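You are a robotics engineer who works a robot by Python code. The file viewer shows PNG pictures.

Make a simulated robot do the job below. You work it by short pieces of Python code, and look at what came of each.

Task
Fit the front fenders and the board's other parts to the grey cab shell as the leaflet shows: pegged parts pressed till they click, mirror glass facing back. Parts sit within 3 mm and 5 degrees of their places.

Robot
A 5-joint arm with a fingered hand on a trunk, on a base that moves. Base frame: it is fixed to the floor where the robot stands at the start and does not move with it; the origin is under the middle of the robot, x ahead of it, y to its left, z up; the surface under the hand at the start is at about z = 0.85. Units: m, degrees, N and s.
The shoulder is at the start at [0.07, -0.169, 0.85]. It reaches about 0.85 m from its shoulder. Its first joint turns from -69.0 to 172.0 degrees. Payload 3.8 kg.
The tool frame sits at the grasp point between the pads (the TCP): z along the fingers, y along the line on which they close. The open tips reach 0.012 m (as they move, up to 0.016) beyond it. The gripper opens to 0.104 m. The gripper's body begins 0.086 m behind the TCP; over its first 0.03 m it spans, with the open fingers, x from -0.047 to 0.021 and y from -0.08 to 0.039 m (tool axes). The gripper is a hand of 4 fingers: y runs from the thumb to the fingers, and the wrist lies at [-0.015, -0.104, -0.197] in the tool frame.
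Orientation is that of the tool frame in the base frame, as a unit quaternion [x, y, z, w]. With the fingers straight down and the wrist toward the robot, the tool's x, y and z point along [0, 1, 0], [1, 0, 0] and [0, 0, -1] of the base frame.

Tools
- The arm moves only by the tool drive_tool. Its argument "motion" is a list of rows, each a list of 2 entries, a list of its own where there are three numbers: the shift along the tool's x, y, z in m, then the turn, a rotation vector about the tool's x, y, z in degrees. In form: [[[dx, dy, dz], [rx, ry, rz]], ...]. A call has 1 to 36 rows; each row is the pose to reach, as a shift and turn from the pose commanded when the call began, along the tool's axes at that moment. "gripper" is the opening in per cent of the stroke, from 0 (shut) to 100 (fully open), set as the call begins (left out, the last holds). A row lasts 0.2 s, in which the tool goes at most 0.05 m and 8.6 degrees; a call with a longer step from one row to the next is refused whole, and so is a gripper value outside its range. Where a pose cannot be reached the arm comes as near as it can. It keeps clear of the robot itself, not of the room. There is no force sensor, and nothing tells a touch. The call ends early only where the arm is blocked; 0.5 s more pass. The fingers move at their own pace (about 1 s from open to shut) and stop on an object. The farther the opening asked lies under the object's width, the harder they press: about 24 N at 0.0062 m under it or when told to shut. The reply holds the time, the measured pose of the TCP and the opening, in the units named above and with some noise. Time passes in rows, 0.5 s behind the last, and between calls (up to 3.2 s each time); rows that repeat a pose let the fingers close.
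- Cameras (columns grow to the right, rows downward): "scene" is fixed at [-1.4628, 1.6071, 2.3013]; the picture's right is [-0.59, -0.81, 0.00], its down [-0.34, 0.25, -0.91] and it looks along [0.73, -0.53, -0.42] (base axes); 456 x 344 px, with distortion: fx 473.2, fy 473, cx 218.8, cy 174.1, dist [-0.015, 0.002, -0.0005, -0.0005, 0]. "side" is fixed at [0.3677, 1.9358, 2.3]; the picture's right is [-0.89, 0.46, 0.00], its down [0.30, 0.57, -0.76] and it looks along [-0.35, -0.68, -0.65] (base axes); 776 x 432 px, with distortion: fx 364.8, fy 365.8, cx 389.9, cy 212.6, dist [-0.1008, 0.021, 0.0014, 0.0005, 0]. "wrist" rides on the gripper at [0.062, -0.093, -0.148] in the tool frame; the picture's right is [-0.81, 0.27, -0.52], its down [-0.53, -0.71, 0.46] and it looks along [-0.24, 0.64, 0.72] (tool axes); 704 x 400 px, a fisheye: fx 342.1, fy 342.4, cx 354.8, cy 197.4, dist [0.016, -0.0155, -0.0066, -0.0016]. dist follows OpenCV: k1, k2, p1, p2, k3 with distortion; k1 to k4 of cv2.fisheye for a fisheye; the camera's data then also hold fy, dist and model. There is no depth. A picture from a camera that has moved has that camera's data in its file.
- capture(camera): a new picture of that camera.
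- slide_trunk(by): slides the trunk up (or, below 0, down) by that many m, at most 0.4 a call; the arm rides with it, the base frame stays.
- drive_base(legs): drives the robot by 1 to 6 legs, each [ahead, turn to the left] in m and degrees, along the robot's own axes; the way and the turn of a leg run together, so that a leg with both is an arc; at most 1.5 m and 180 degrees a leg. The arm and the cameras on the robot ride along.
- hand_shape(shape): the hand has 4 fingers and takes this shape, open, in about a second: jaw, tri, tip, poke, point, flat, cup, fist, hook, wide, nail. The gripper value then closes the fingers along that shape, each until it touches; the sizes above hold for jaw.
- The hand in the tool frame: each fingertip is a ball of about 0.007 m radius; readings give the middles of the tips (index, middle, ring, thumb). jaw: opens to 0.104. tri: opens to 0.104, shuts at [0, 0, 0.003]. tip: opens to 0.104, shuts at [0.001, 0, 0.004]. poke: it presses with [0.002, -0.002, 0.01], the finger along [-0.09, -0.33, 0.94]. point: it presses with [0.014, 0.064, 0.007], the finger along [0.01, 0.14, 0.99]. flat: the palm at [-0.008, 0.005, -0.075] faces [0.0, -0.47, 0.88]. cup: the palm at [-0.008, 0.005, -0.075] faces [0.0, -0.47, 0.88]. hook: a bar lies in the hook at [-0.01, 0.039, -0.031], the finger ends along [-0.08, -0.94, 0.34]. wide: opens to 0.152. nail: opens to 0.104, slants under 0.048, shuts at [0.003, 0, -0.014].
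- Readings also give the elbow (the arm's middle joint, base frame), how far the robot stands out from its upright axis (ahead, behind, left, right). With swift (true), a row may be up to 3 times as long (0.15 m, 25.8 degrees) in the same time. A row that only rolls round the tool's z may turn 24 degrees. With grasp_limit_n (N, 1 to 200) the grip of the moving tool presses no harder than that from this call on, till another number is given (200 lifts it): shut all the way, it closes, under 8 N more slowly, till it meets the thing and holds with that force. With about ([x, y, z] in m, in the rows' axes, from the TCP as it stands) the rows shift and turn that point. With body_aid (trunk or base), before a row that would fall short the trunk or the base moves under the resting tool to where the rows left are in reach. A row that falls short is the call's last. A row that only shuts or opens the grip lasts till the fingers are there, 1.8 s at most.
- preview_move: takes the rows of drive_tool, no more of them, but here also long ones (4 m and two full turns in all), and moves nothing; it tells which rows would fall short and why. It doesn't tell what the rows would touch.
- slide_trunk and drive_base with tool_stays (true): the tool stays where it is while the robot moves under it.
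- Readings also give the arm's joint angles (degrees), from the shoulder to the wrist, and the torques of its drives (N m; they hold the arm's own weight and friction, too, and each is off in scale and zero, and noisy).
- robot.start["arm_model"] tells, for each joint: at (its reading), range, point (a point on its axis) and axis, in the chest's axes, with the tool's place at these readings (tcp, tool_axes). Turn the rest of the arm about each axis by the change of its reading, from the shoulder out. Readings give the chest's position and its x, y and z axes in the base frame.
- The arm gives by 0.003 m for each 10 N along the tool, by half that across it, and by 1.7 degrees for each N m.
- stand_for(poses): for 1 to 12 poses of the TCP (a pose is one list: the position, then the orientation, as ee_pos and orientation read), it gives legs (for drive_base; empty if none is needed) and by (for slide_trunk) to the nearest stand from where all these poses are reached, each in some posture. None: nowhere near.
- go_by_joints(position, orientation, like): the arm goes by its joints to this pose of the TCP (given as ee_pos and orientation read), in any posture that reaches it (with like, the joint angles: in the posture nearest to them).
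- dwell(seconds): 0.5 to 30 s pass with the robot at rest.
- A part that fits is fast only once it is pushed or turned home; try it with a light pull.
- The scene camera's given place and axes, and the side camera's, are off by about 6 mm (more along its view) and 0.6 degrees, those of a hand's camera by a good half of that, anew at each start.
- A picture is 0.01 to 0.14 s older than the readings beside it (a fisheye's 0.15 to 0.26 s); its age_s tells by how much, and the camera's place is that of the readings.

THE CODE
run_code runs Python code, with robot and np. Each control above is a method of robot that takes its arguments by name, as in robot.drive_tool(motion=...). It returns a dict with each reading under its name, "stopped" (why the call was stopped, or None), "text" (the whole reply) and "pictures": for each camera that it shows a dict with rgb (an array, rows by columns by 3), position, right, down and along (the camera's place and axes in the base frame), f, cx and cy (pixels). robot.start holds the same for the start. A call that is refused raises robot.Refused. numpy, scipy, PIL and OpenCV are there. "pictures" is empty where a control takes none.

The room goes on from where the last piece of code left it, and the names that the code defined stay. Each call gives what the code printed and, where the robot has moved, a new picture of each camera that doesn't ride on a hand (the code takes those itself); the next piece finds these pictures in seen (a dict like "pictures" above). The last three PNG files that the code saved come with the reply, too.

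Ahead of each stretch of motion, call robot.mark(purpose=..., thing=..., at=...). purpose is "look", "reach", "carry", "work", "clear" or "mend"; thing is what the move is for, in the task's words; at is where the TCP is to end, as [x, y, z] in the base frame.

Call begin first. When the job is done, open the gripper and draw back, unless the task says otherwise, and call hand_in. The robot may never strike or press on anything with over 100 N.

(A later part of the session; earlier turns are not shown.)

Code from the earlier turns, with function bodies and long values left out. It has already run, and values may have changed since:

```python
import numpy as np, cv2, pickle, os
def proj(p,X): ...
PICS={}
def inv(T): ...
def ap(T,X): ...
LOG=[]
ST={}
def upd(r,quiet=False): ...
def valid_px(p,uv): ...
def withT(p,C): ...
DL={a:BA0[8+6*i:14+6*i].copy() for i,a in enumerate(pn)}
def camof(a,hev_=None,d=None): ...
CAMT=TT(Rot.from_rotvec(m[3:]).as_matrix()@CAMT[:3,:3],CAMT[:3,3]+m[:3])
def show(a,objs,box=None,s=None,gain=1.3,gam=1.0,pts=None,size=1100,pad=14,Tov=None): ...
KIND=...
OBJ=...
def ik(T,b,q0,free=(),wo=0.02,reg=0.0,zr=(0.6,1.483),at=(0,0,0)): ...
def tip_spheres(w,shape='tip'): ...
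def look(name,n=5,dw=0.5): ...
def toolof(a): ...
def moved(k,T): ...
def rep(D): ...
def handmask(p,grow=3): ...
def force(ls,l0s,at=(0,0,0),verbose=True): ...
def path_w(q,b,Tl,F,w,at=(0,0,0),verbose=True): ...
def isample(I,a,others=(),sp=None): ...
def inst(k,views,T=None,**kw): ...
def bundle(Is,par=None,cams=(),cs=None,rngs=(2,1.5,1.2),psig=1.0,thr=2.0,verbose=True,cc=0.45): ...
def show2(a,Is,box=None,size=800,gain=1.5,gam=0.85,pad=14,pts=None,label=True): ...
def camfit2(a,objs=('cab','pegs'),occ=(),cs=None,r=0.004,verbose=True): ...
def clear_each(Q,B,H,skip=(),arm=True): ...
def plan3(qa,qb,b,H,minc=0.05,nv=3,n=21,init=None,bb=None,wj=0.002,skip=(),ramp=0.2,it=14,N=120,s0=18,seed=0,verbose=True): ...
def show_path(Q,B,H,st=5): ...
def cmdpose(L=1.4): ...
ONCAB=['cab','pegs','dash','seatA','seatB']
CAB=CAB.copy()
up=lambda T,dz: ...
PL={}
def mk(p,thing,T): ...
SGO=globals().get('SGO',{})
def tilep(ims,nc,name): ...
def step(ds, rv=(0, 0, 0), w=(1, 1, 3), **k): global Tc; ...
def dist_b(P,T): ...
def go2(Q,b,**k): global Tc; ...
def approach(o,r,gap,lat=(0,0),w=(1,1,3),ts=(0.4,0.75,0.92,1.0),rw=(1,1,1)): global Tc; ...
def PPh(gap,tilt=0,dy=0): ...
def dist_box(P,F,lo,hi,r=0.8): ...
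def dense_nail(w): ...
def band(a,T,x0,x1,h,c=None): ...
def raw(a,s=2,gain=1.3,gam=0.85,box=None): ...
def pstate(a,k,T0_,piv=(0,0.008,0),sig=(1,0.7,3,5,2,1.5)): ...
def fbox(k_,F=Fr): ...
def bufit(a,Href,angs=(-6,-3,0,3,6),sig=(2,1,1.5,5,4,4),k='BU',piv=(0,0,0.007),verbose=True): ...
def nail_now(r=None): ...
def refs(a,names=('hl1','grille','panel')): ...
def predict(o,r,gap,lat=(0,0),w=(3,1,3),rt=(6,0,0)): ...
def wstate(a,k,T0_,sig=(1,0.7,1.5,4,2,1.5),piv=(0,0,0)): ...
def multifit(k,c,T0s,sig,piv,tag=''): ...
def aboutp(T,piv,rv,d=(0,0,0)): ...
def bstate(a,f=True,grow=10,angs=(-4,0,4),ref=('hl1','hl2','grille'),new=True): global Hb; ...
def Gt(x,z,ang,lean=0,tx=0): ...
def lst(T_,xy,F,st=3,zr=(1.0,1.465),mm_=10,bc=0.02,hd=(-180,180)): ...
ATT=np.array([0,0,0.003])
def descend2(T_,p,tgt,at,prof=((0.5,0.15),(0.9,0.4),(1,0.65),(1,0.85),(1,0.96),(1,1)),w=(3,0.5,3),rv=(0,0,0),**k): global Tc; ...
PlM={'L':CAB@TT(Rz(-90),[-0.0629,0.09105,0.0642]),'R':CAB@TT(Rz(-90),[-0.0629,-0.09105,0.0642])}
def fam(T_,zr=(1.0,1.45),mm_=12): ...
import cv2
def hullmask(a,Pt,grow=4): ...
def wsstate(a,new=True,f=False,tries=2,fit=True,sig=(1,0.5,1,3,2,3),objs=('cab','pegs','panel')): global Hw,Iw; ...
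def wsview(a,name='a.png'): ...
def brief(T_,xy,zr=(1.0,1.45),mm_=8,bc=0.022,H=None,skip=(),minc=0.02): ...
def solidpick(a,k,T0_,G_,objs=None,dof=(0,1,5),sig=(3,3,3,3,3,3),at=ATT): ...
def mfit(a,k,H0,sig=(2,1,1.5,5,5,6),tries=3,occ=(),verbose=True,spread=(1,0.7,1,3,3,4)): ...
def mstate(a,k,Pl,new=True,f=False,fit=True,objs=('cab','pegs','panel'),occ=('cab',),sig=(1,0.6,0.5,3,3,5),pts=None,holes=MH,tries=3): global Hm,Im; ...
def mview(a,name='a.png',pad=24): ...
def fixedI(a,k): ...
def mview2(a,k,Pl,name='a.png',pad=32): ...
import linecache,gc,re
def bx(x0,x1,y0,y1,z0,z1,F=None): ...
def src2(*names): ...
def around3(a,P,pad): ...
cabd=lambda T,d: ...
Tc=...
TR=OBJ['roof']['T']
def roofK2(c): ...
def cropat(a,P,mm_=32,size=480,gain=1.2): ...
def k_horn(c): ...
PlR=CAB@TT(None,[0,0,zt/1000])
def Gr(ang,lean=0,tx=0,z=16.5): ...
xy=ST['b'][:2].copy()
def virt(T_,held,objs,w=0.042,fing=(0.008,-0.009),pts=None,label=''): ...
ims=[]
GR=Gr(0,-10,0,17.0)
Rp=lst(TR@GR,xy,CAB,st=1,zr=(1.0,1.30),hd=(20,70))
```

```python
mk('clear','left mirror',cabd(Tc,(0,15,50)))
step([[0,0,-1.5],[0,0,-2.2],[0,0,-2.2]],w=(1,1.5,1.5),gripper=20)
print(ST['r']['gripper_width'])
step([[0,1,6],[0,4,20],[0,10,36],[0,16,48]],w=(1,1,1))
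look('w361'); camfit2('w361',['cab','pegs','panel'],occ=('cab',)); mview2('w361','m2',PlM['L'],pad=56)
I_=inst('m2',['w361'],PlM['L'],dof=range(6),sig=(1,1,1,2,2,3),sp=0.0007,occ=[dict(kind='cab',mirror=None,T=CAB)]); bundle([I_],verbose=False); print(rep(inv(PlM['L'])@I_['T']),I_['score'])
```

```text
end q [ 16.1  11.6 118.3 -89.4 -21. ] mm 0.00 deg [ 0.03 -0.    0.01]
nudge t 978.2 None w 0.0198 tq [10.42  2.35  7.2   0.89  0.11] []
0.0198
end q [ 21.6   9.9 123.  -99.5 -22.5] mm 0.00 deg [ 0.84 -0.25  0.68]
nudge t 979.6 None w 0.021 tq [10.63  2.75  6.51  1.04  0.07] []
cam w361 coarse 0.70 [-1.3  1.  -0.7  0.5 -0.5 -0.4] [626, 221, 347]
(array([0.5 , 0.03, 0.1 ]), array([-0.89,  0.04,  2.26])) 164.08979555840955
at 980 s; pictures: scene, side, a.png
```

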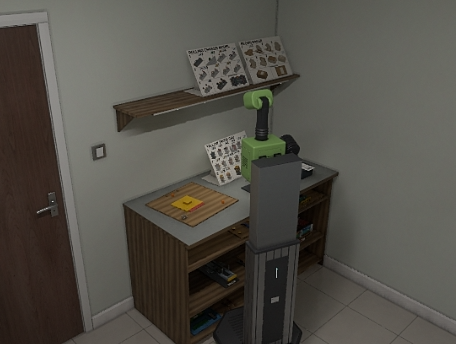

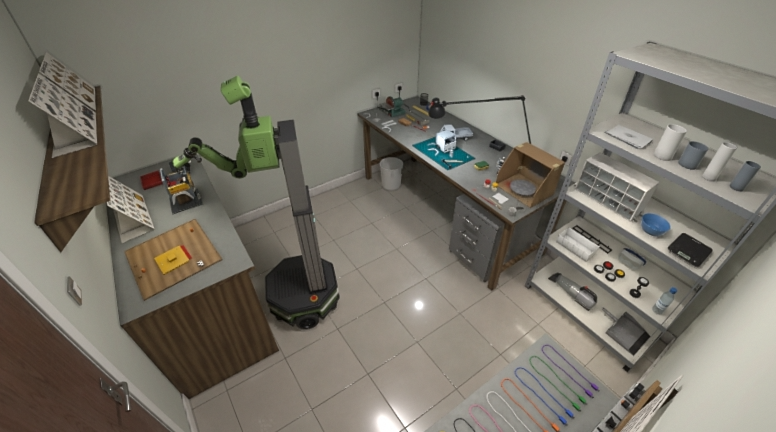

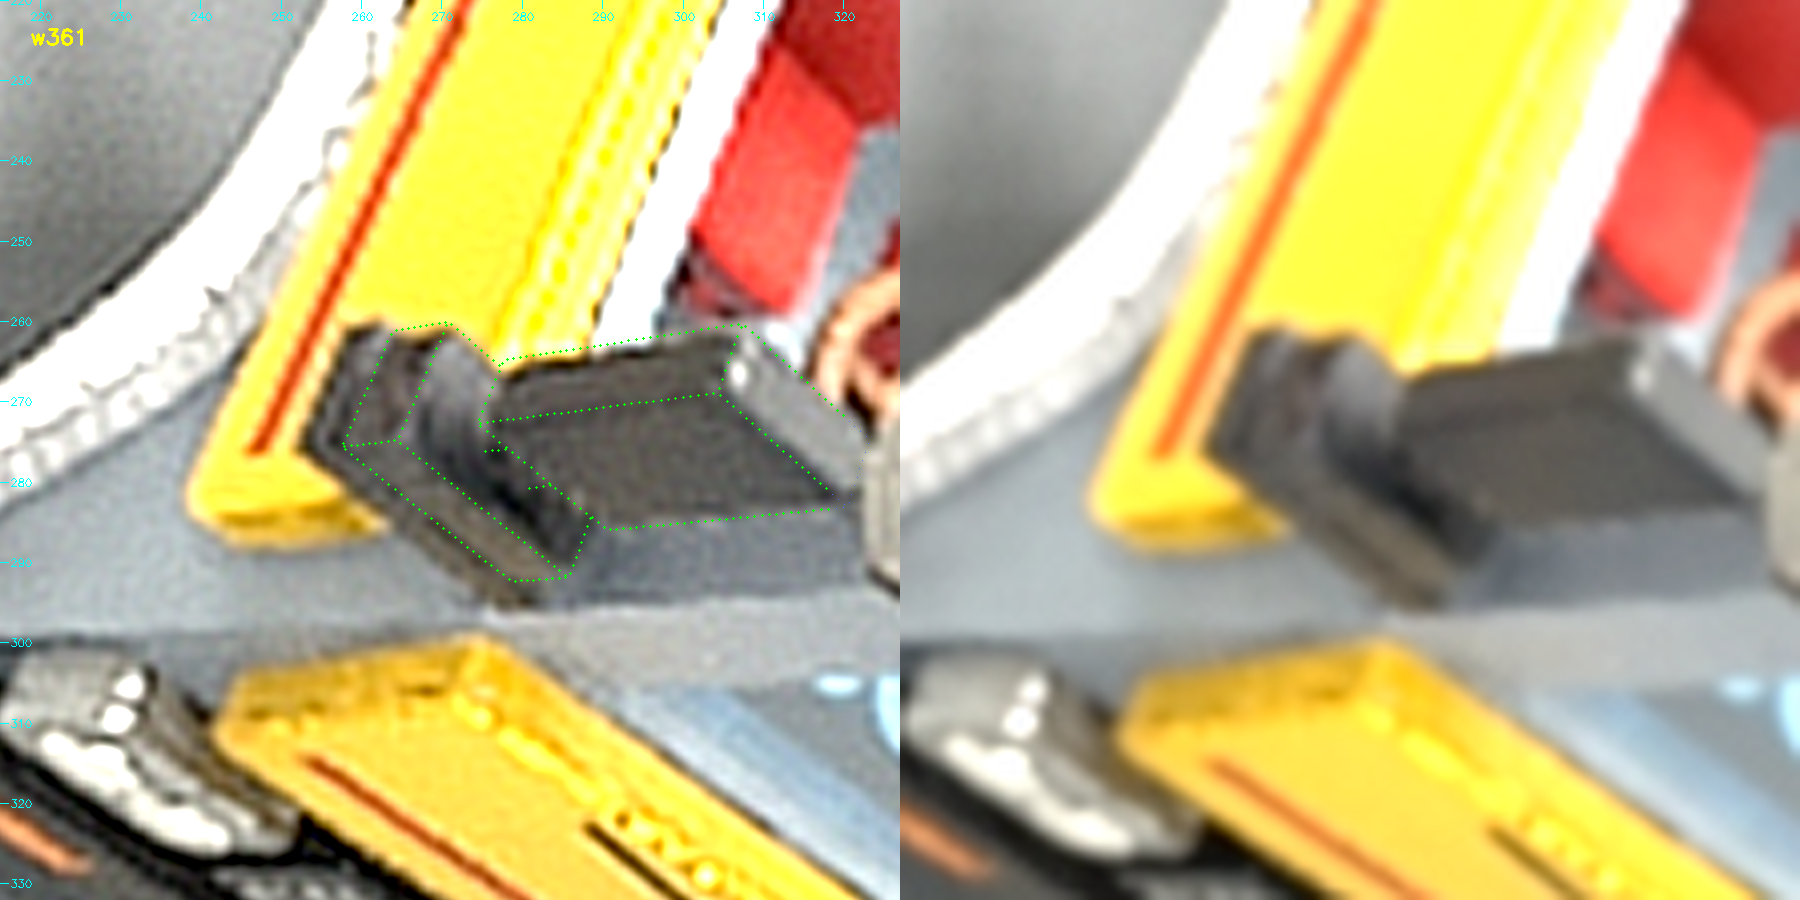

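```python
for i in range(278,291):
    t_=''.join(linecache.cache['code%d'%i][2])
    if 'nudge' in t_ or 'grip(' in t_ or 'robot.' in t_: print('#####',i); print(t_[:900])
print(KIND['wheel'][1]); src2('k_wheel')
Pw=OBJ['wheel']['T'][:3,3]; vw=[a for a in ['w335','w336','w340','w347','w334','w333','w332','w331','w330','w329','w328'] if a in PICS and valid_px(camof(a),proj(camof(a),Pw[None]))[0]]; print(vw)
tilep([show(a,['wheel','dash'],size=640,pad=10) for a in vw[:6]],3,'a.png')
```

```text
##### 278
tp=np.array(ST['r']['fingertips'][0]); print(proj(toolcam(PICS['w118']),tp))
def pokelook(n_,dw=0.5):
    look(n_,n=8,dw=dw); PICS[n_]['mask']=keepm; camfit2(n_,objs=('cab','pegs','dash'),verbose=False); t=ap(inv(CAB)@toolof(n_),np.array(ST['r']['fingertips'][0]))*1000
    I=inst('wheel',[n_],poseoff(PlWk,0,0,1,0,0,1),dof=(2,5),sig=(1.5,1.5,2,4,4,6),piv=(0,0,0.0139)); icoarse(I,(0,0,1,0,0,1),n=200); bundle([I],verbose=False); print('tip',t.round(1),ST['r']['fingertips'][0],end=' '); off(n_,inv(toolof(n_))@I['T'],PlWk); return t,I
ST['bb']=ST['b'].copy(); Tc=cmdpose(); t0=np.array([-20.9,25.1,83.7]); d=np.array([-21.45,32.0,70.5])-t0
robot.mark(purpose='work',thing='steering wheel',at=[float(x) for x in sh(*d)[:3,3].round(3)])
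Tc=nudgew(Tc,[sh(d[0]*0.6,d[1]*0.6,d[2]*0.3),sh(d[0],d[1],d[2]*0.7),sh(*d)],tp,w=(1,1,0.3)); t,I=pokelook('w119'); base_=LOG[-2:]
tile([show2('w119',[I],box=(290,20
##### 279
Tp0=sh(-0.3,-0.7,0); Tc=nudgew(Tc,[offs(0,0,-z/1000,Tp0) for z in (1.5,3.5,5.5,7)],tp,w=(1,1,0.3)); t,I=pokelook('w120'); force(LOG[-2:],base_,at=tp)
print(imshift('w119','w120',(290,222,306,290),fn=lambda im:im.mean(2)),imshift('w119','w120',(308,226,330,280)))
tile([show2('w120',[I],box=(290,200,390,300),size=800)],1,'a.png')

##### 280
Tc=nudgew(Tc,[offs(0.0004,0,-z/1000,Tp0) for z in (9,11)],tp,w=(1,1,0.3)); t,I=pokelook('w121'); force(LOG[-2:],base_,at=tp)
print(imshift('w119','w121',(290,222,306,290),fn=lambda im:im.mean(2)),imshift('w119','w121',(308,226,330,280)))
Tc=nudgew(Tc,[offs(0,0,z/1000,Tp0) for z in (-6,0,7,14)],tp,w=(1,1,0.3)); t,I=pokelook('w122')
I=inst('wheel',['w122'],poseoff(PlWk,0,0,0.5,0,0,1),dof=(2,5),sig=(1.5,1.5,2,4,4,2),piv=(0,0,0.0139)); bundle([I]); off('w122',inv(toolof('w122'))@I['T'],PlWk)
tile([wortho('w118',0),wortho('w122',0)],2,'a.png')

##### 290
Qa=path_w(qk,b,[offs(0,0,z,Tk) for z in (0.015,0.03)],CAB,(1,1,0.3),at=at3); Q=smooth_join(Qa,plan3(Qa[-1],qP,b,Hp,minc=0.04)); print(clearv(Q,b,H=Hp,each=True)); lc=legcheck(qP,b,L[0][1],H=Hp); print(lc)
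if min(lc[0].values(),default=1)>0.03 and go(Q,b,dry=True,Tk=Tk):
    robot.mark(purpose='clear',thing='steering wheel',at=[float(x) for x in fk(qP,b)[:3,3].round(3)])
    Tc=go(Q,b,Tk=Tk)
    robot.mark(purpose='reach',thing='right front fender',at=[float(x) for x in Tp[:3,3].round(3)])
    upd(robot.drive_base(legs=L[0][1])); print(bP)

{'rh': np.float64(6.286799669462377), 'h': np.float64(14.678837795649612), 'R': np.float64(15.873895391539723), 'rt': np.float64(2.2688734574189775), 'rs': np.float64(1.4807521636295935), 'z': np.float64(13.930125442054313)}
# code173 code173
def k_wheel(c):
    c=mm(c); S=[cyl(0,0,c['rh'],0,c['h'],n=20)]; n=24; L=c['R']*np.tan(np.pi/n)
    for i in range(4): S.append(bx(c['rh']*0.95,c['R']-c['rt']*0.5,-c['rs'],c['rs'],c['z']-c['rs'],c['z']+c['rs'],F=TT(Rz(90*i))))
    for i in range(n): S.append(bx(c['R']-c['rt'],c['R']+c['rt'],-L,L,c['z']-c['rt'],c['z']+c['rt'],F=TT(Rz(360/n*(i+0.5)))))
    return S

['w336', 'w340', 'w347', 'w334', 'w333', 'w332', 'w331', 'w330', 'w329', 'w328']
at 980 s; pictures: a.png
```

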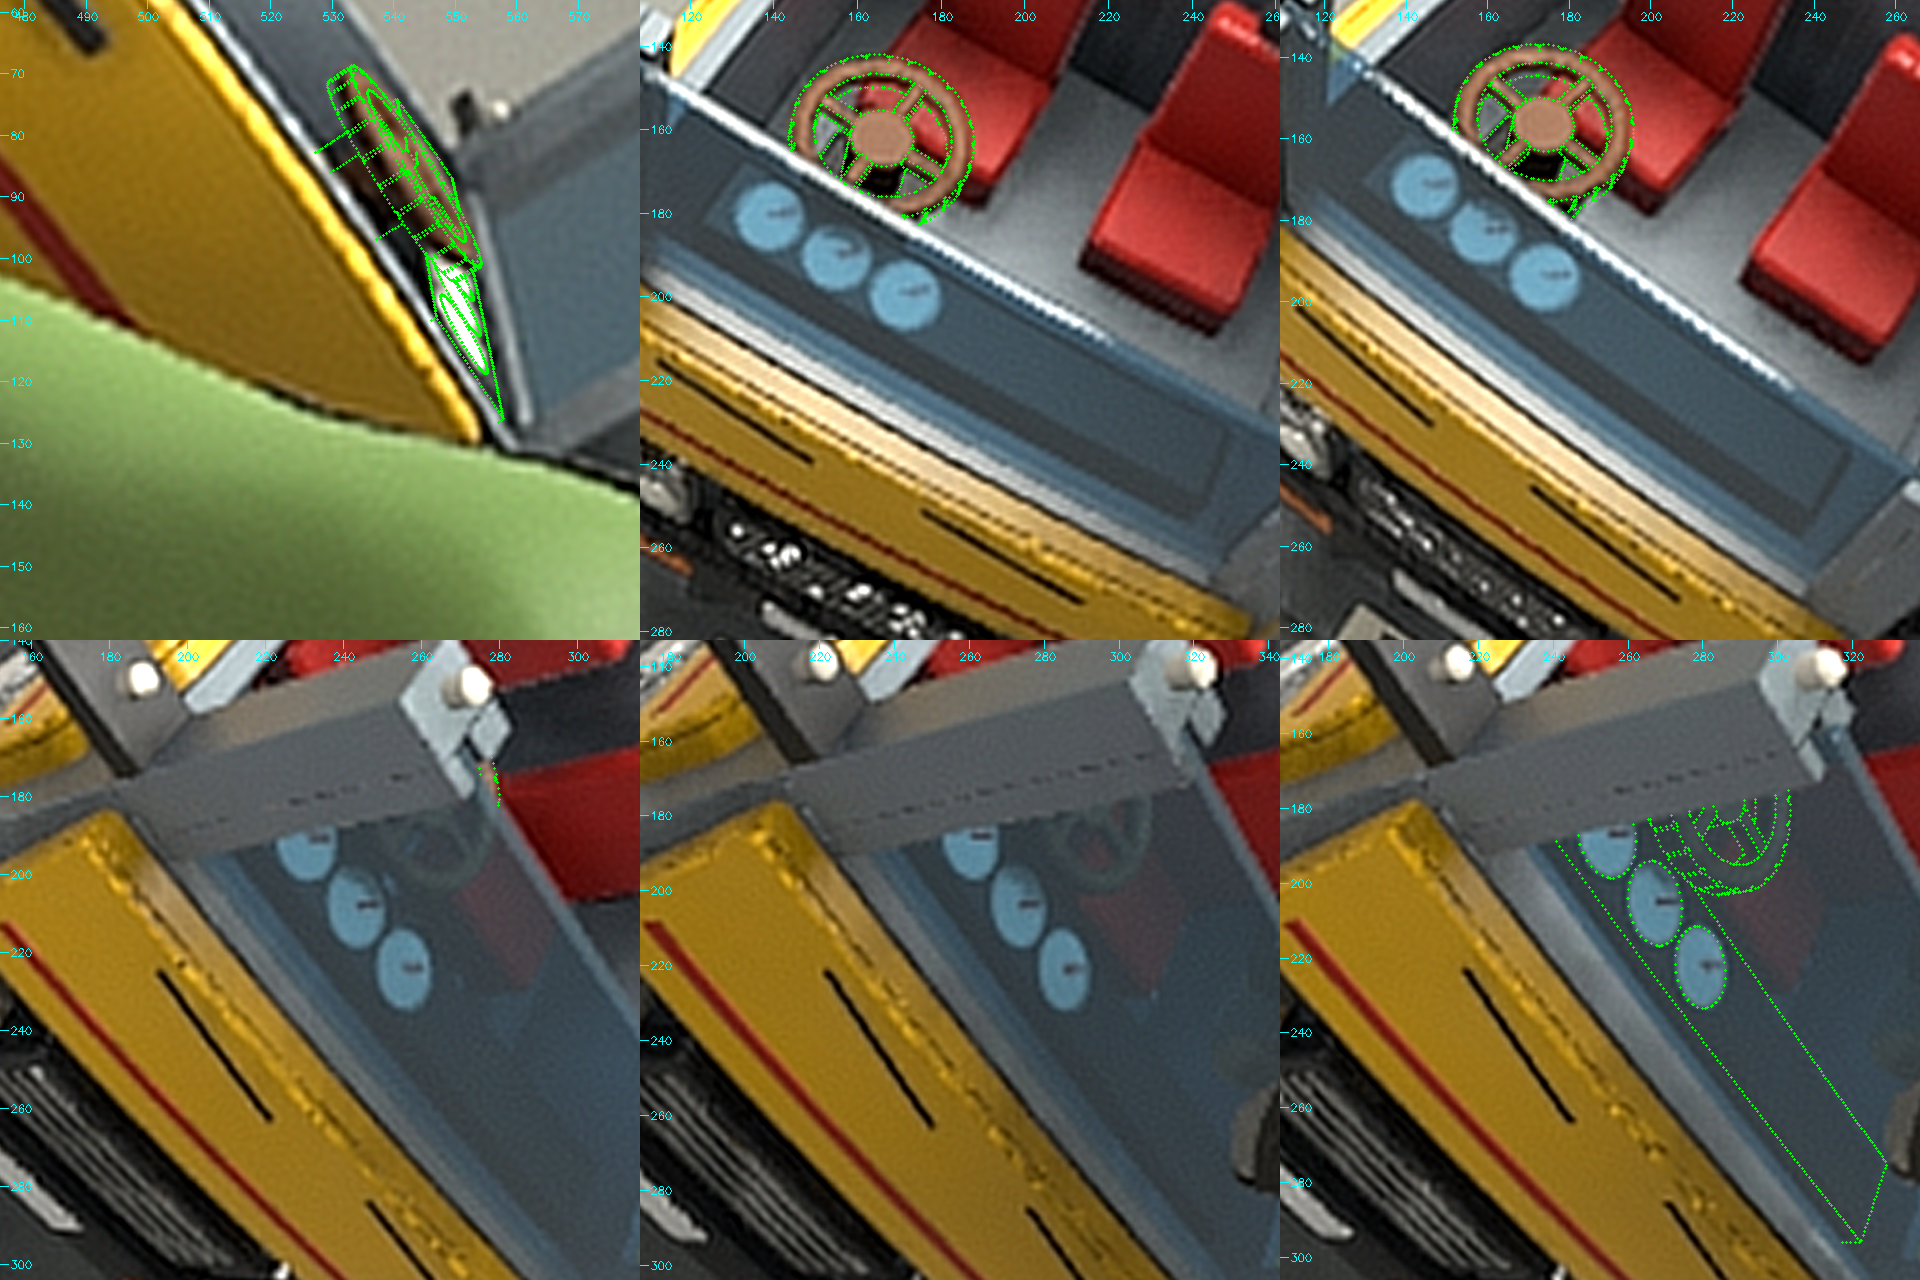

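```python
print('wheel press was',force([PICS['w121']['r']],[PICS['w119']['r']],verbose=False).round(1))
Tp=TR@GR
j=np.argmin(abs(Rp[:,8]-1.14)); qp=Rp[j,:5].copy(); bp=Rp[j,5:9].copy(); bp[:2]=ST['b'][:2]
q0=ST['q'].copy(); b0=ST['b'].copy(); Ht=tip_spheres(0.022,'tip'); H3=tip_spheres(0.104,'tri')
B=np.array([[*b0[:2],h,b0[3]] for h in np.linspace(b0[2],bp[2],21)]); show_path(np.tile(q0,(21,1)),B,Ht,10)
qpre=path_w(qp,bp,[up(Tp,d) for d in (15,30)],TR,(1,1,1),at=ATT)[-1]
res=plan3(q0,qpre,B[-1],H3,minc=0.06); show_path(res,np.tile(B[-1],(len(res),1)),H3,st=8)
ce=clear_each(np.tile(q0,(21,1)),B,Ht)[0]; ce2=clear_each(res,np.tile(B[-1],(len(res),1)),H3)[0]; print(ce.min(),ce2.min())
if ce.min()>0.012 and ce2.min()>0.04:
    mk('reach','roof',Tp)
    r_=upd(robot.drive_base(legs=[[0,round(float(bp[2]-ST['b'][2]),2)]]))
    r_=upd(robot.hand_shape(shape='tri')); print(r_['fingertips'])
    Tc=cmdpose(); ST['bb']=ST['b'].copy()
    qp,bp,e1,e2=ik(Tp,np.r_[ST['b'][:3],1.14],qp,free=[3]); print(qp.round(1),bp.round(3),e1,e2)
    if not 1.08<bp[3]<1.22: bp[3]=np.clip(bp[3],1.08,1.22)
    qpre=path_w(qp,bp,[up(Tp,d) for d in (15,30)],TR,(1,1,1),at=ATT)[-1]
    qa=ik(Tc,ST['bb'],ST['q'],at=ATT)[0]
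    res=plan3(qa,qpre,ST['bb'],H3,minc=0.06); show_path(res,np.tile(ST['bb'],(len(res),1)),H3,st=20)
    go2(res,ST['bb'],gripper=58,grasp_limit_n=24)
    look('w362'); print(ST['r']['fingertips'],ST['r']['gripper_width'])
    tilep([show('w362',['roof'],size=1000,pad=30)],1,'a.png')
```

```text
wheel press was [ -1.4  -4.3 -22.7]
[[  21.      10.     123.    -100.     -22.       0.654   -0.171    1.121    0.032]
 [  21.      10.     123.    -100.     -22.       0.762    0.102    1.121    0.187]
 [  21.      10.     123.    -100.     -22.       0.724    0.394    1.121    0.184]]
len 0.59 {'c_fpL': 0.0358, 'a_ws': 0.0488, 'a_m2': 0.0316} self 0.051 margin 16
end q [-41.2 122.   82.7  44.6  70.9] mm 0.01 deg [2.36 2.47 1.56]
plan cost 0.64 len 0.18 (direct 0.18) minclear 0.066 mid 0.124 margin 14 self 0.051
[[  21.      10.     123.    -100.     -22.       0.724    0.394    1.121    0.184]
 [   4.      23.     130.     -67.      -3.       0.751    0.365    1.126    0.176]
 [  -9.      45.     126.     -37.      15.       0.775    0.338    1.132    0.134]
 [ -19.      72.     116.      -9.      32.       0.794    0.312    1.135    0.166]
 [ -29.     100.     102.      19.      51.       0.811    0.282    1.144    0.164]
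 [ -41.     122.      83.      45.      71.       0.828    0.249    1.156    0.066]]
len 0.18 {} self 0.051 margin 14
0.03161794927186926 0.0664290763921207
t 983.2 stop None tcp [0.7248, 0.3942, 1.1214] q [ 21.4   9.9 123.1 -99.6 -22.4] b [ 0.1777  0.1742 46.2034  1.3898] w 0.021 tq [10.59  1.59  6.2   0.98  0.06]
t 984.1 stop None tcp [0.725, 0.394, 1.1212] q [ 21.4   9.9 123.1 -99.5 -22.4] b [ 0.1776  0.1745 46.1386  1.3898] w 0.0989 tq [11.71  1.94  7.04  1.02  0.02]
[[0.0081, 0.057, 0.0045], [-0.0087, 0.0552, 0.0052], [-0.0247, -0.0074, -0.0562], [0.0001, -0.059, 0.0025]]
[-43.5 121.9  86.   36.6  69.1] [ 0.178  0.174 46.139  1.138] 4.2500819756859723e-11 1.1031989698810921e-11
end q [-41.1 122.   82.5  45.1  71. ] mm 0.01 deg [2.52 2.66 1.68]
plan cost 0.64 len 0.18 (direct 0.18) minclear 0.065 mid 0.124 margin 14 self 0.050
[[ 22.     10.    123.    -99.    -23.      0.725   0.395   1.122   0.185]
 [-14.     59.    120.    -21.     24.      0.787   0.327   1.136   0.128]
 [-41.    122.     83.     45.     71.      0.828   0.249   1.158   0.065]]
len 0.18 {} self 0.050 margin 14
rows 16 t 988.4 None q [-41.  121.9  82.6  45.   71. ] w 0.0603 tq [11.44 10.53 -0.51  0.23  0.06] err [-0.54 -0.76 -0.13] []
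[[0.0089, 0.0372, 0.0037], [-0.0089, 0.037, 0.0041], [-0.0245, -0.0071, -0.0552], [0.0003, -0.0382, 0.003]] 0.0603
at 989 s; pictures: scene, side, a.png
```

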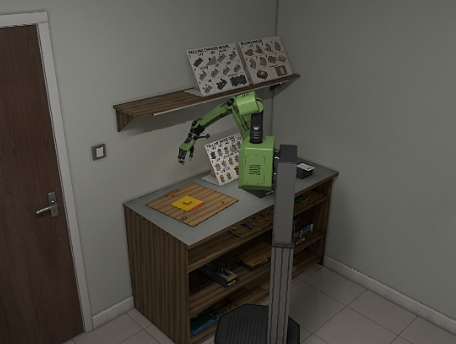

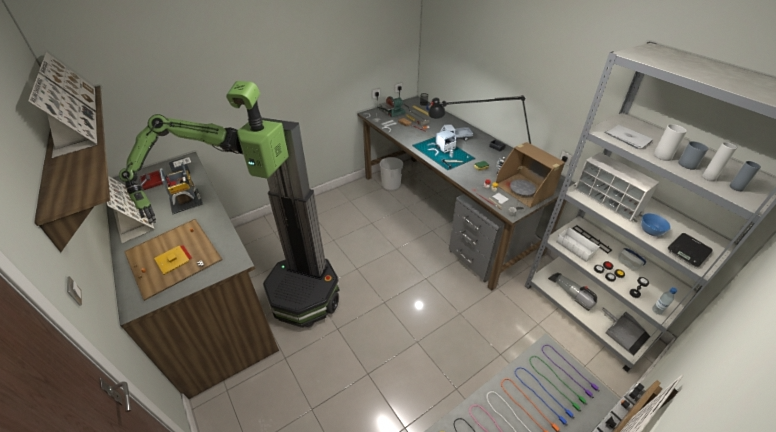

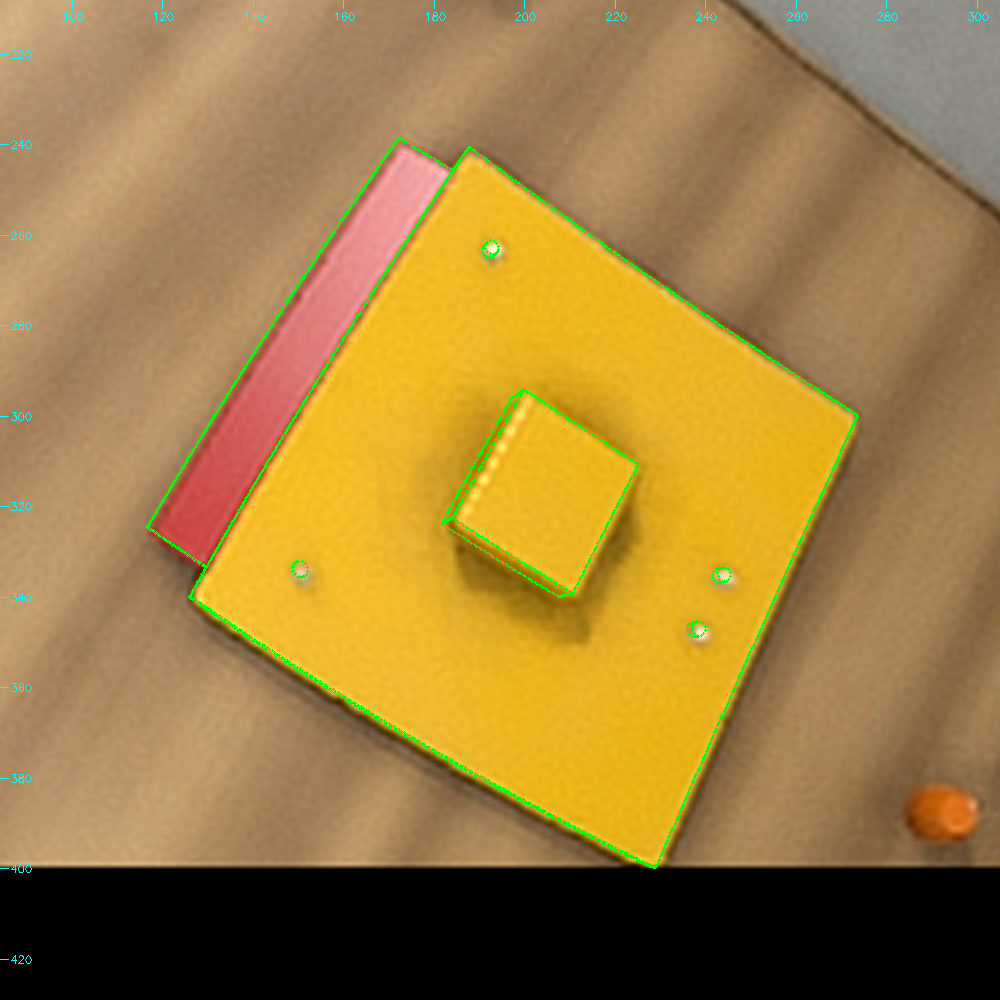

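```python
r_=upd(robot.slide_trunk(by=round(float(bp[3]-ST['b'][3]),4)))
Tc=cmdpose(); ST['bb']=ST['b'].copy()
look('w363')
def roofpick(a,T0_):
    DL[a]=np.zeros(6)
    I=inst('roof',[a],T0_,dof=range(6),sig=(3,3,1.5,0.3,0.3,2),sp=0.0015); bundle([I],verbose=False,rngs=(4,3,2,1.5,1.2)); T_=I['T']
    Hd=inv(T_)@toolof(a); p=ap(Hd,ATT)*1000; r=rep(Hd@inv(GR))[1]; ft=np.array(PICS[a]['r']['fingertips'])[[0,1,-1]]
    print(a,'score %.0f'%I['score'],'moved',*rep(inv(T0_)@T_),'| tcp',p.round(1),'deg',r,'tips',(ap(Hd,ft)*1000).round(1).tolist()); return I,p,r
IR,p,r=roofpick('w363',TR)
if IR['score']>200 and abs(p[2]-47)<6 and np.abs(p[:2]).max()<12:
    descend2(IR['T'],p,(-4.45,0,17.0),ATT,w=(2,1,2),rv=-r)
    look('w364'); base_=LOG[-2:]; IR,p,r=roofpick('w364',IR['T'])
    tilep([show2('w364',[IR],size=1000,pad=20,gain=1.2)],1,'a.png')
```

```text
t 992.3 stop None tcp [0.8287, 0.2489, 0.9077] q [-40.9 121.9  82.7  45.1  71. ] b [ 0.1787  0.1756 46.1467  1.1388] w 0.0603 tq [10.49  9.91 -0.29  0.26  0.02]
w363 score 332 moved [ 1.18 -0.01  0.54] [-0.12 -0.18 -0.14] | tcp [-4.2 -0.6 48.1] deg [2.87 2.77 1.72] tips [[-14.1, 36.4, 48.2], [3.7, 36.6, 50.0], [-3.4, -38.8, 46.2]]
end q [-43.7 122.1  86.2  36.2  69.1] mm 0.00 deg [-0.01 -0.05 -0.01]
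nudge t 994.3 None w 0.0597 tq [10.35  9.57  0.14  0.09  0.04] []
w364 score 362 moved [ 0.45  0.06 -1.39] [ 0.61 -0.44  0.12] | tcp [-5.9 -0.3 19.9] deg [-0.47  0.52  0.37] tips [[-14.8, 36.8, 17.5], [2.8, 36.7, 20.0], [-6.0, -38.5, 20.2]]
at 995 s; pictures: scene, side, a.png
```

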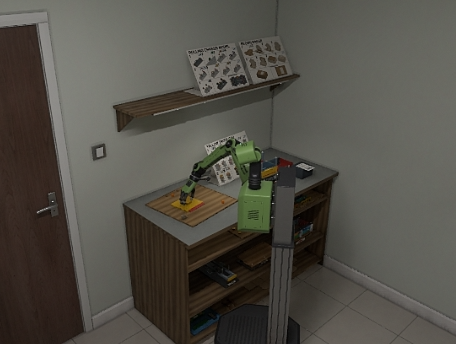

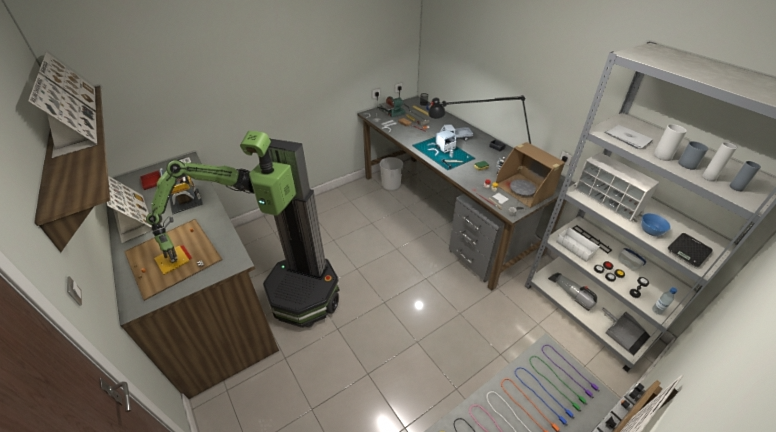

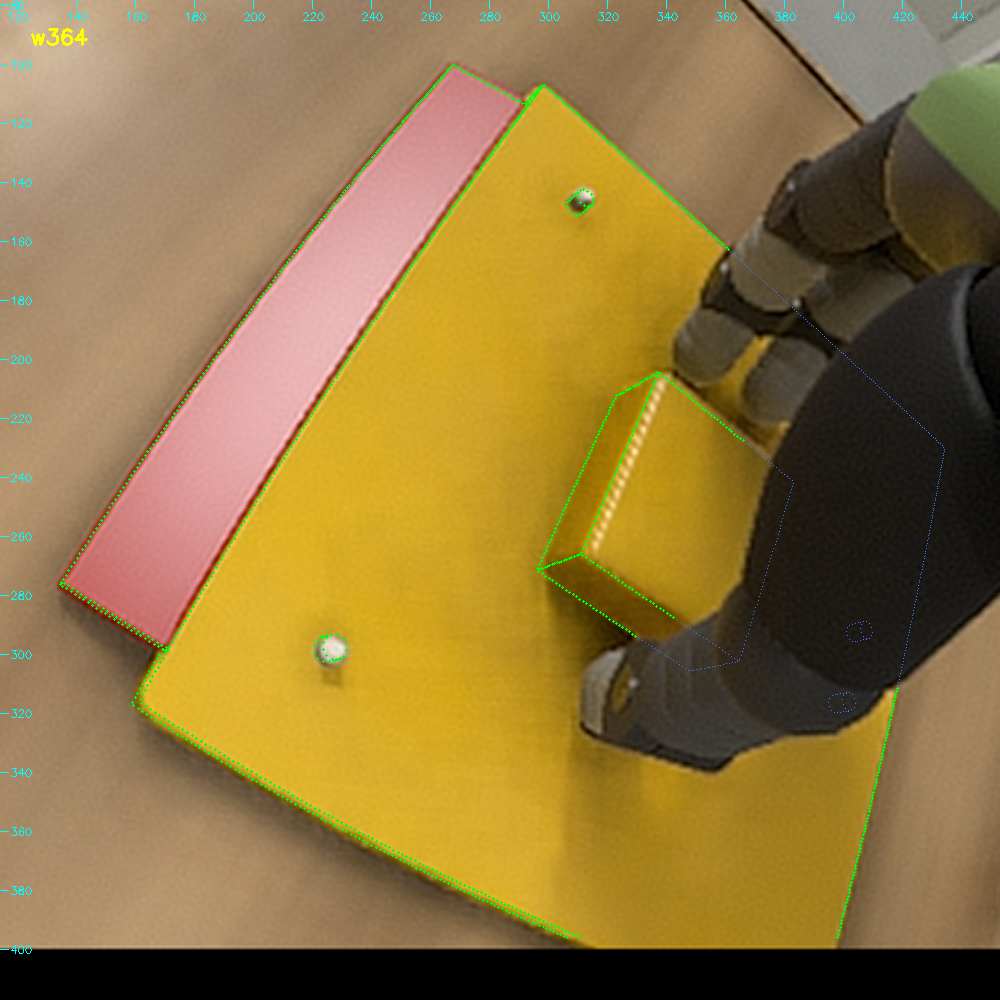

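```python
src2('_isol')
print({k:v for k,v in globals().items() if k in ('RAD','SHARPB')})
vsR2=['w362','w363','w364']+['w252','w277','w217','w220','w349','w295','w84','w121']
for a in vsR2[:3]: DL[a]=np.zeros(6)
I_=inst('roof',vsR2,TR,dof=(0,1,2,5),sig=(2,2,1,1,1,1),sp=0.0015)
bundle([I_],cams=vsR2,rngs=(3,2),verbose=False,cs=[.0015]*3+[.0015]*3)
bundle([I_],cams=vsR2,par={'roof':['hl','hw','t','bx0','bx1','bw','bh','vl','vw','vz0','vt','va']},rngs=(2,1.5,1.2,1.2),psig=1.0,cs=[.0015]*3+[.0015]*3)
Hd=inv(I_['T'])@toolof('w364'); print((ap(Hd,ATT)*1000).round(1),(ap(Hd,np.array(PICS['w364']['r']['fingertips'])[[0,1,3]])*1000).round(1))
a='w364'; tilep([show2(a,[I_],box=b_,size=620,gain=1.3) for b_ in ((125,260,195,330),(250,90,320,160),(280,335,350,405),(280,190,370,280),(360,330,430,400),(190,270,260,340))],3,'a.png')
```

```text
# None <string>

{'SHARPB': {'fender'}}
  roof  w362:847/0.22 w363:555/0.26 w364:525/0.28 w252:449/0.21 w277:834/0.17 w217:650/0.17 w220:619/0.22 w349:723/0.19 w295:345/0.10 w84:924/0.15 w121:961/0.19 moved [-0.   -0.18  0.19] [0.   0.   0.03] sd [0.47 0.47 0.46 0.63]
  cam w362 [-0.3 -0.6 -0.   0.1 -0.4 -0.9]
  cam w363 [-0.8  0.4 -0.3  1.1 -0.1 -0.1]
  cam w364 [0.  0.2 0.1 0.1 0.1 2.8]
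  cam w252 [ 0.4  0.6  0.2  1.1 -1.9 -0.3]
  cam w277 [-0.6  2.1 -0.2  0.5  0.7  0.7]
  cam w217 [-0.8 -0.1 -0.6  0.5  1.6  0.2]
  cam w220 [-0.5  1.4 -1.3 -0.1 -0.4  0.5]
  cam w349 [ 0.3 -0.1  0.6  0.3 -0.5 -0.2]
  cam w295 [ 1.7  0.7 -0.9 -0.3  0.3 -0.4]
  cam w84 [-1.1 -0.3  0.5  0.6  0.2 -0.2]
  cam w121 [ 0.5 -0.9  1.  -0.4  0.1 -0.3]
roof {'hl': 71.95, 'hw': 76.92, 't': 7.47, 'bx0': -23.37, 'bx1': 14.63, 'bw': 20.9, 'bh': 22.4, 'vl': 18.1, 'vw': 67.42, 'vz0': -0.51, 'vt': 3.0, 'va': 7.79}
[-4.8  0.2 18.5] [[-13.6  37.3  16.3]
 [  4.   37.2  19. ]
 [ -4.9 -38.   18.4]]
at 995 s; pictures: a.png
```

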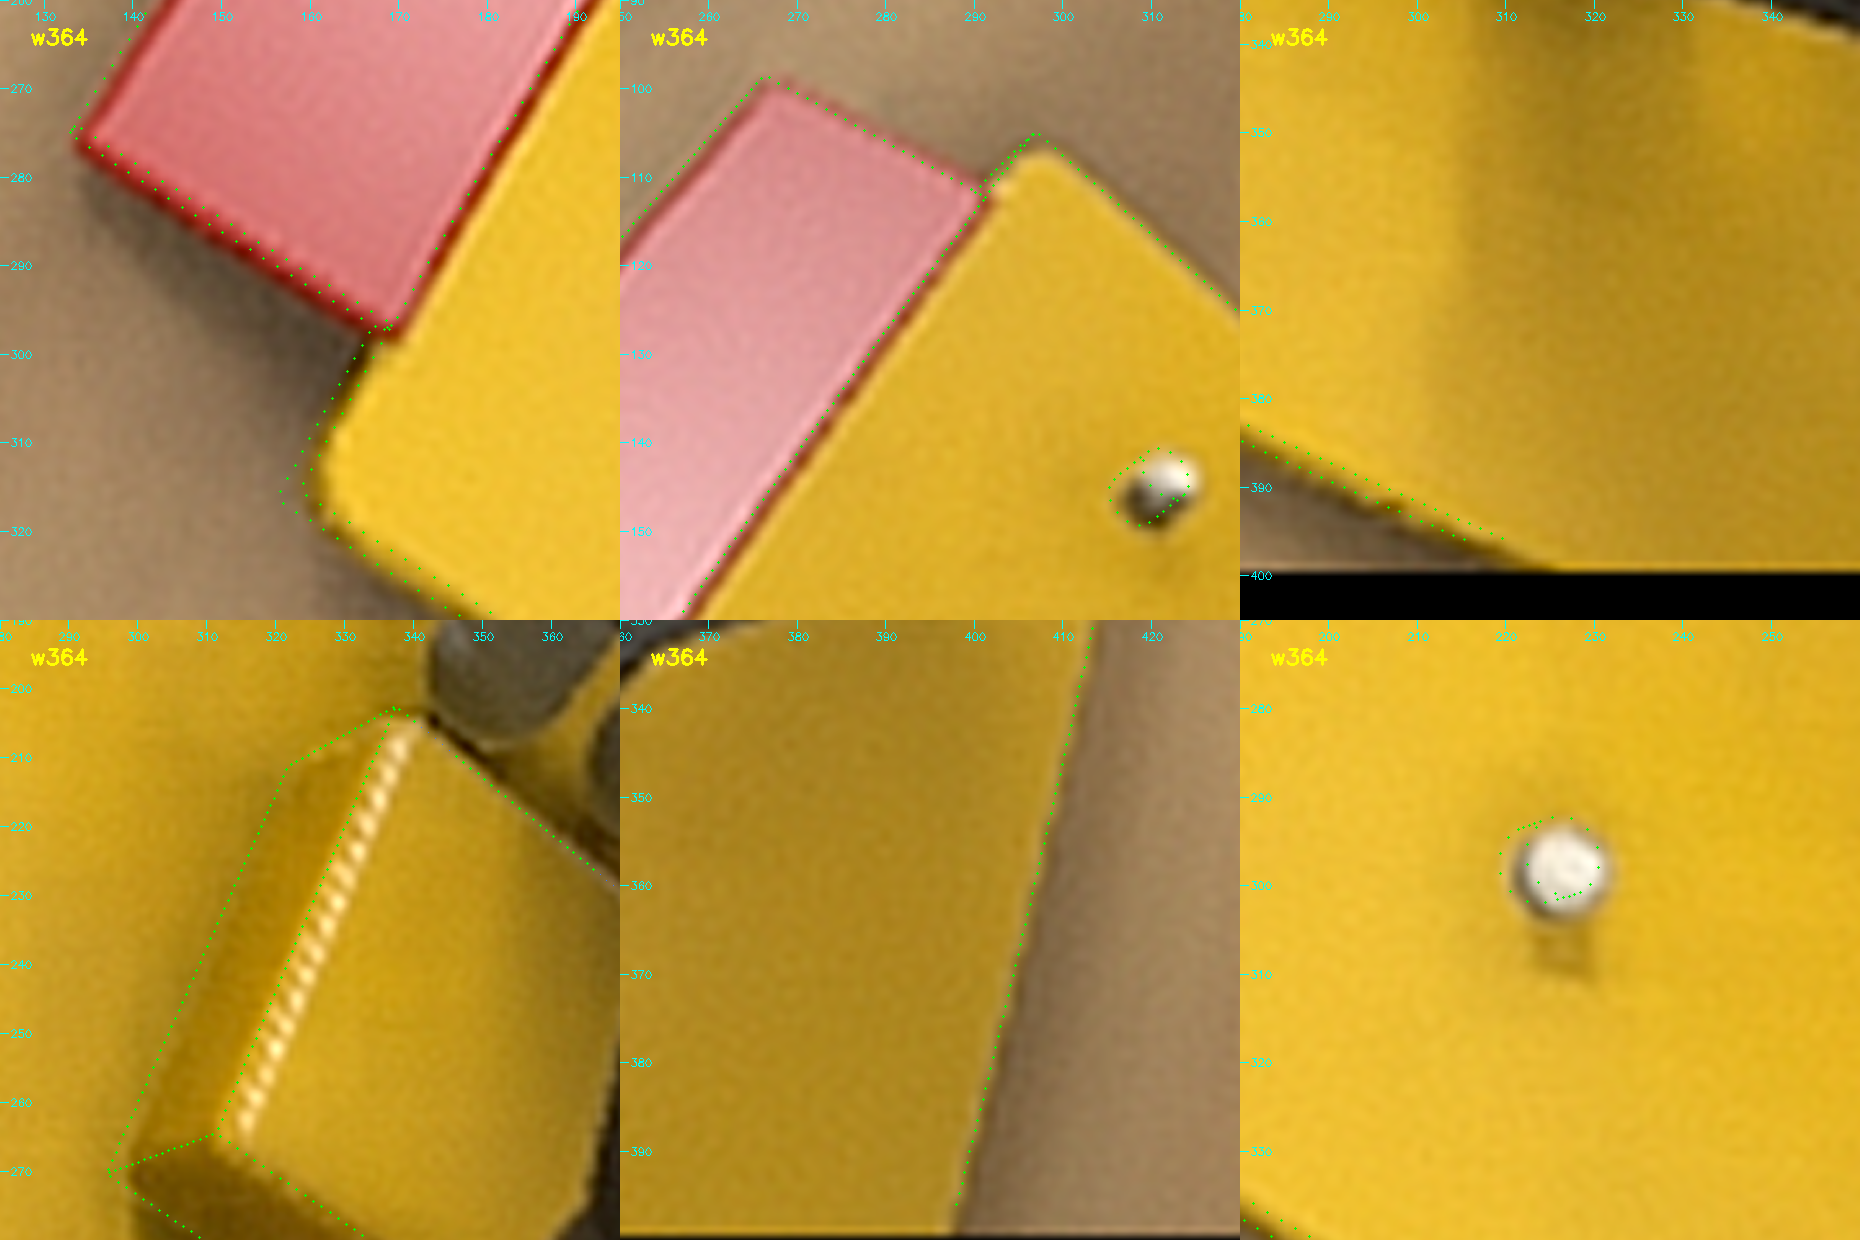

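```python
src2('sobs','pres','silh','pedges','mobs','measure')
print({k:(np.array(v[0]).round(1).tolist()[:4],v[1],v[2]) for k,v in PL.items()}); print(SGO)
ks=sorted([k for k in linecache.cache if k.startswith('code')],key=lambda s:int(s[4:]))
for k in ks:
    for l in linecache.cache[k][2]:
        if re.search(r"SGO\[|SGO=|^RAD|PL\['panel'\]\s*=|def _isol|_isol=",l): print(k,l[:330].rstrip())
```

```text
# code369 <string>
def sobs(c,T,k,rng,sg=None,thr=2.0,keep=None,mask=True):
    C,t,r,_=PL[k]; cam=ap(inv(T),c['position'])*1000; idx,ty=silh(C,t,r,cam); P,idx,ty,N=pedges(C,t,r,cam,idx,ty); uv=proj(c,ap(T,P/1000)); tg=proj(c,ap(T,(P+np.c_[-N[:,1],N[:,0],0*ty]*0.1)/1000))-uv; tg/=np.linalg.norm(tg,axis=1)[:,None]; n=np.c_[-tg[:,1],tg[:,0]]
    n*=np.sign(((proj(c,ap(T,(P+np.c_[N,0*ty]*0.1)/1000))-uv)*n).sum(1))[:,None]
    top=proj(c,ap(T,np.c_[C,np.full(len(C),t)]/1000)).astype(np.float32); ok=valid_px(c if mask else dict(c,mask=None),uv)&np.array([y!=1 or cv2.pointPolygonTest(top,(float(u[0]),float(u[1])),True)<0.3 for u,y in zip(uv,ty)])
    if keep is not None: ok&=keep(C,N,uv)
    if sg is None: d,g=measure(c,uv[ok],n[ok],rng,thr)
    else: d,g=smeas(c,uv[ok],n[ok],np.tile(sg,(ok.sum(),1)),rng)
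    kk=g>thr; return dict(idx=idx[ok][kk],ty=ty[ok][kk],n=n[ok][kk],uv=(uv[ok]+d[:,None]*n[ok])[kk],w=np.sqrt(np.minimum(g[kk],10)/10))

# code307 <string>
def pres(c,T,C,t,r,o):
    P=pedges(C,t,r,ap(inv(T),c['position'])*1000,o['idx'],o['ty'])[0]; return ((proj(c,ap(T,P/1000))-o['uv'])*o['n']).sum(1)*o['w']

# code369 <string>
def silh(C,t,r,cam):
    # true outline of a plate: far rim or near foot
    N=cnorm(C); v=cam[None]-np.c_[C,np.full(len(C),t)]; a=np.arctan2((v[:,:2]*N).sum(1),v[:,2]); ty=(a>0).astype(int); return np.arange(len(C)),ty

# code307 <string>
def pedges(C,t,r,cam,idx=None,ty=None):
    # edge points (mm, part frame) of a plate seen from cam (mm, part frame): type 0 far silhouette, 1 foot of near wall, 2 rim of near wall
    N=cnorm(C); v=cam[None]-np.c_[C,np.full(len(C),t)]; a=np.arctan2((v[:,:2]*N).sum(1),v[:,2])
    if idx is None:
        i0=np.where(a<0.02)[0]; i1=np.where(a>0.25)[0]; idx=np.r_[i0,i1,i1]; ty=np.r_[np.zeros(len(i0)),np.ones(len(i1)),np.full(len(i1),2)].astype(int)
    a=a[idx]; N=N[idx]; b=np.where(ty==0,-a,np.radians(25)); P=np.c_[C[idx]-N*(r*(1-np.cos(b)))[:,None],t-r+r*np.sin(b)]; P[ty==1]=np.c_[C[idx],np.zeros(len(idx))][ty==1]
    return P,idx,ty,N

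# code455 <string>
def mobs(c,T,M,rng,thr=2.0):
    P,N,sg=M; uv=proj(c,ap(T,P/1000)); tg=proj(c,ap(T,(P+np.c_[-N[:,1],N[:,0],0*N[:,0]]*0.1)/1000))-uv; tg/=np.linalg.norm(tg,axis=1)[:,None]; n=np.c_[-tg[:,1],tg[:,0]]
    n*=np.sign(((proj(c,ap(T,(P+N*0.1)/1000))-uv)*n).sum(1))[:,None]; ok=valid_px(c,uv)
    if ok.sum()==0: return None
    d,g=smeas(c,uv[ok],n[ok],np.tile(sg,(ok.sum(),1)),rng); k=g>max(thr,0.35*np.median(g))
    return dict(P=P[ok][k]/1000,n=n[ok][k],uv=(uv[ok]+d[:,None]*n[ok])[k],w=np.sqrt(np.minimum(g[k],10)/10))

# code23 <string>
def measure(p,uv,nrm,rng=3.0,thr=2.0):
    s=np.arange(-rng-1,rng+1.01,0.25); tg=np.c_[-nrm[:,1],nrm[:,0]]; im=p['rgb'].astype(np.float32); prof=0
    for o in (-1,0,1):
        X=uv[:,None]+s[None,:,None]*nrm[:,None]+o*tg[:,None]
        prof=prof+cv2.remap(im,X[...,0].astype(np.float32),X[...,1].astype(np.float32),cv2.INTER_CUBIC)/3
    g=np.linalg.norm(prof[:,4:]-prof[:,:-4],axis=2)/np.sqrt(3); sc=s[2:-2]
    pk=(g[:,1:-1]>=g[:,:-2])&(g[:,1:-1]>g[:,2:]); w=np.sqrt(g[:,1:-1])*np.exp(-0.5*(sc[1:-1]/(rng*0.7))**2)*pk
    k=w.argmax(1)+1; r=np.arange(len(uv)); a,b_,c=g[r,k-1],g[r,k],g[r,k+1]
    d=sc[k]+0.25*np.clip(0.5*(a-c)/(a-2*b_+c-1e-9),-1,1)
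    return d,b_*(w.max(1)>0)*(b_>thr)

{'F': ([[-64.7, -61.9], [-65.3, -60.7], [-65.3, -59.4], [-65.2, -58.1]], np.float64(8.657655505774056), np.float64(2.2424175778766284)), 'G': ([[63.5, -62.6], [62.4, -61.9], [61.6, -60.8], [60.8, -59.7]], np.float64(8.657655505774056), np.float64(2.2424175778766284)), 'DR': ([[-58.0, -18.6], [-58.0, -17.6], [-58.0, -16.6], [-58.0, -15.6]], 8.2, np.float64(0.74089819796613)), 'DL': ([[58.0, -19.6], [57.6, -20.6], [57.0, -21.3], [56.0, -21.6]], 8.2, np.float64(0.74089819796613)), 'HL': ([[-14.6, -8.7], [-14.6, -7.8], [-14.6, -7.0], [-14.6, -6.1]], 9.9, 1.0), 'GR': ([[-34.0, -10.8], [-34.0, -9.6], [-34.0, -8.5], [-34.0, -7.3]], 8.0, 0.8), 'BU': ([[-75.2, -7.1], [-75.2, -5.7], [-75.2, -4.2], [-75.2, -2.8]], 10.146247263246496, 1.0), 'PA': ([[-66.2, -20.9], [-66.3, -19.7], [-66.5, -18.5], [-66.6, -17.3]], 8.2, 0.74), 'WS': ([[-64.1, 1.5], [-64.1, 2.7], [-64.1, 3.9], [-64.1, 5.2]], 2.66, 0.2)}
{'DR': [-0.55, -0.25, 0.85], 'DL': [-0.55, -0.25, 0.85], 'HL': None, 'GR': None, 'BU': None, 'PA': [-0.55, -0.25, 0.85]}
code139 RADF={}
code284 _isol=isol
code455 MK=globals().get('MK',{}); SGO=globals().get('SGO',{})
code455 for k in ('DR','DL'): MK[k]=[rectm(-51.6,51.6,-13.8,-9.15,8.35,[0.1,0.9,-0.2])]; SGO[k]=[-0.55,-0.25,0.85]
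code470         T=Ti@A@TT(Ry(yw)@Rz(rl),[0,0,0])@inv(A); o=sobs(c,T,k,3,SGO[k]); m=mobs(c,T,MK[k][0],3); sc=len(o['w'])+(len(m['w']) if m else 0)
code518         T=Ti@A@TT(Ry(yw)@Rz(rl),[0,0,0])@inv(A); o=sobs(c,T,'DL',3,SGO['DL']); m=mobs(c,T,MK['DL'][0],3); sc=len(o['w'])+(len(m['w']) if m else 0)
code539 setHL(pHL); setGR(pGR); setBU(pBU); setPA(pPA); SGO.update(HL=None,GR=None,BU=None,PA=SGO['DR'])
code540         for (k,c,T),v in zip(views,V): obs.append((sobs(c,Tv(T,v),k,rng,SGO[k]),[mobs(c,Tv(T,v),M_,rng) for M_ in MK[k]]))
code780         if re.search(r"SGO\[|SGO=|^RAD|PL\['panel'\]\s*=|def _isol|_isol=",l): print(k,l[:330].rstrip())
at 995 s; pictures: none, as the robot has not moved
```

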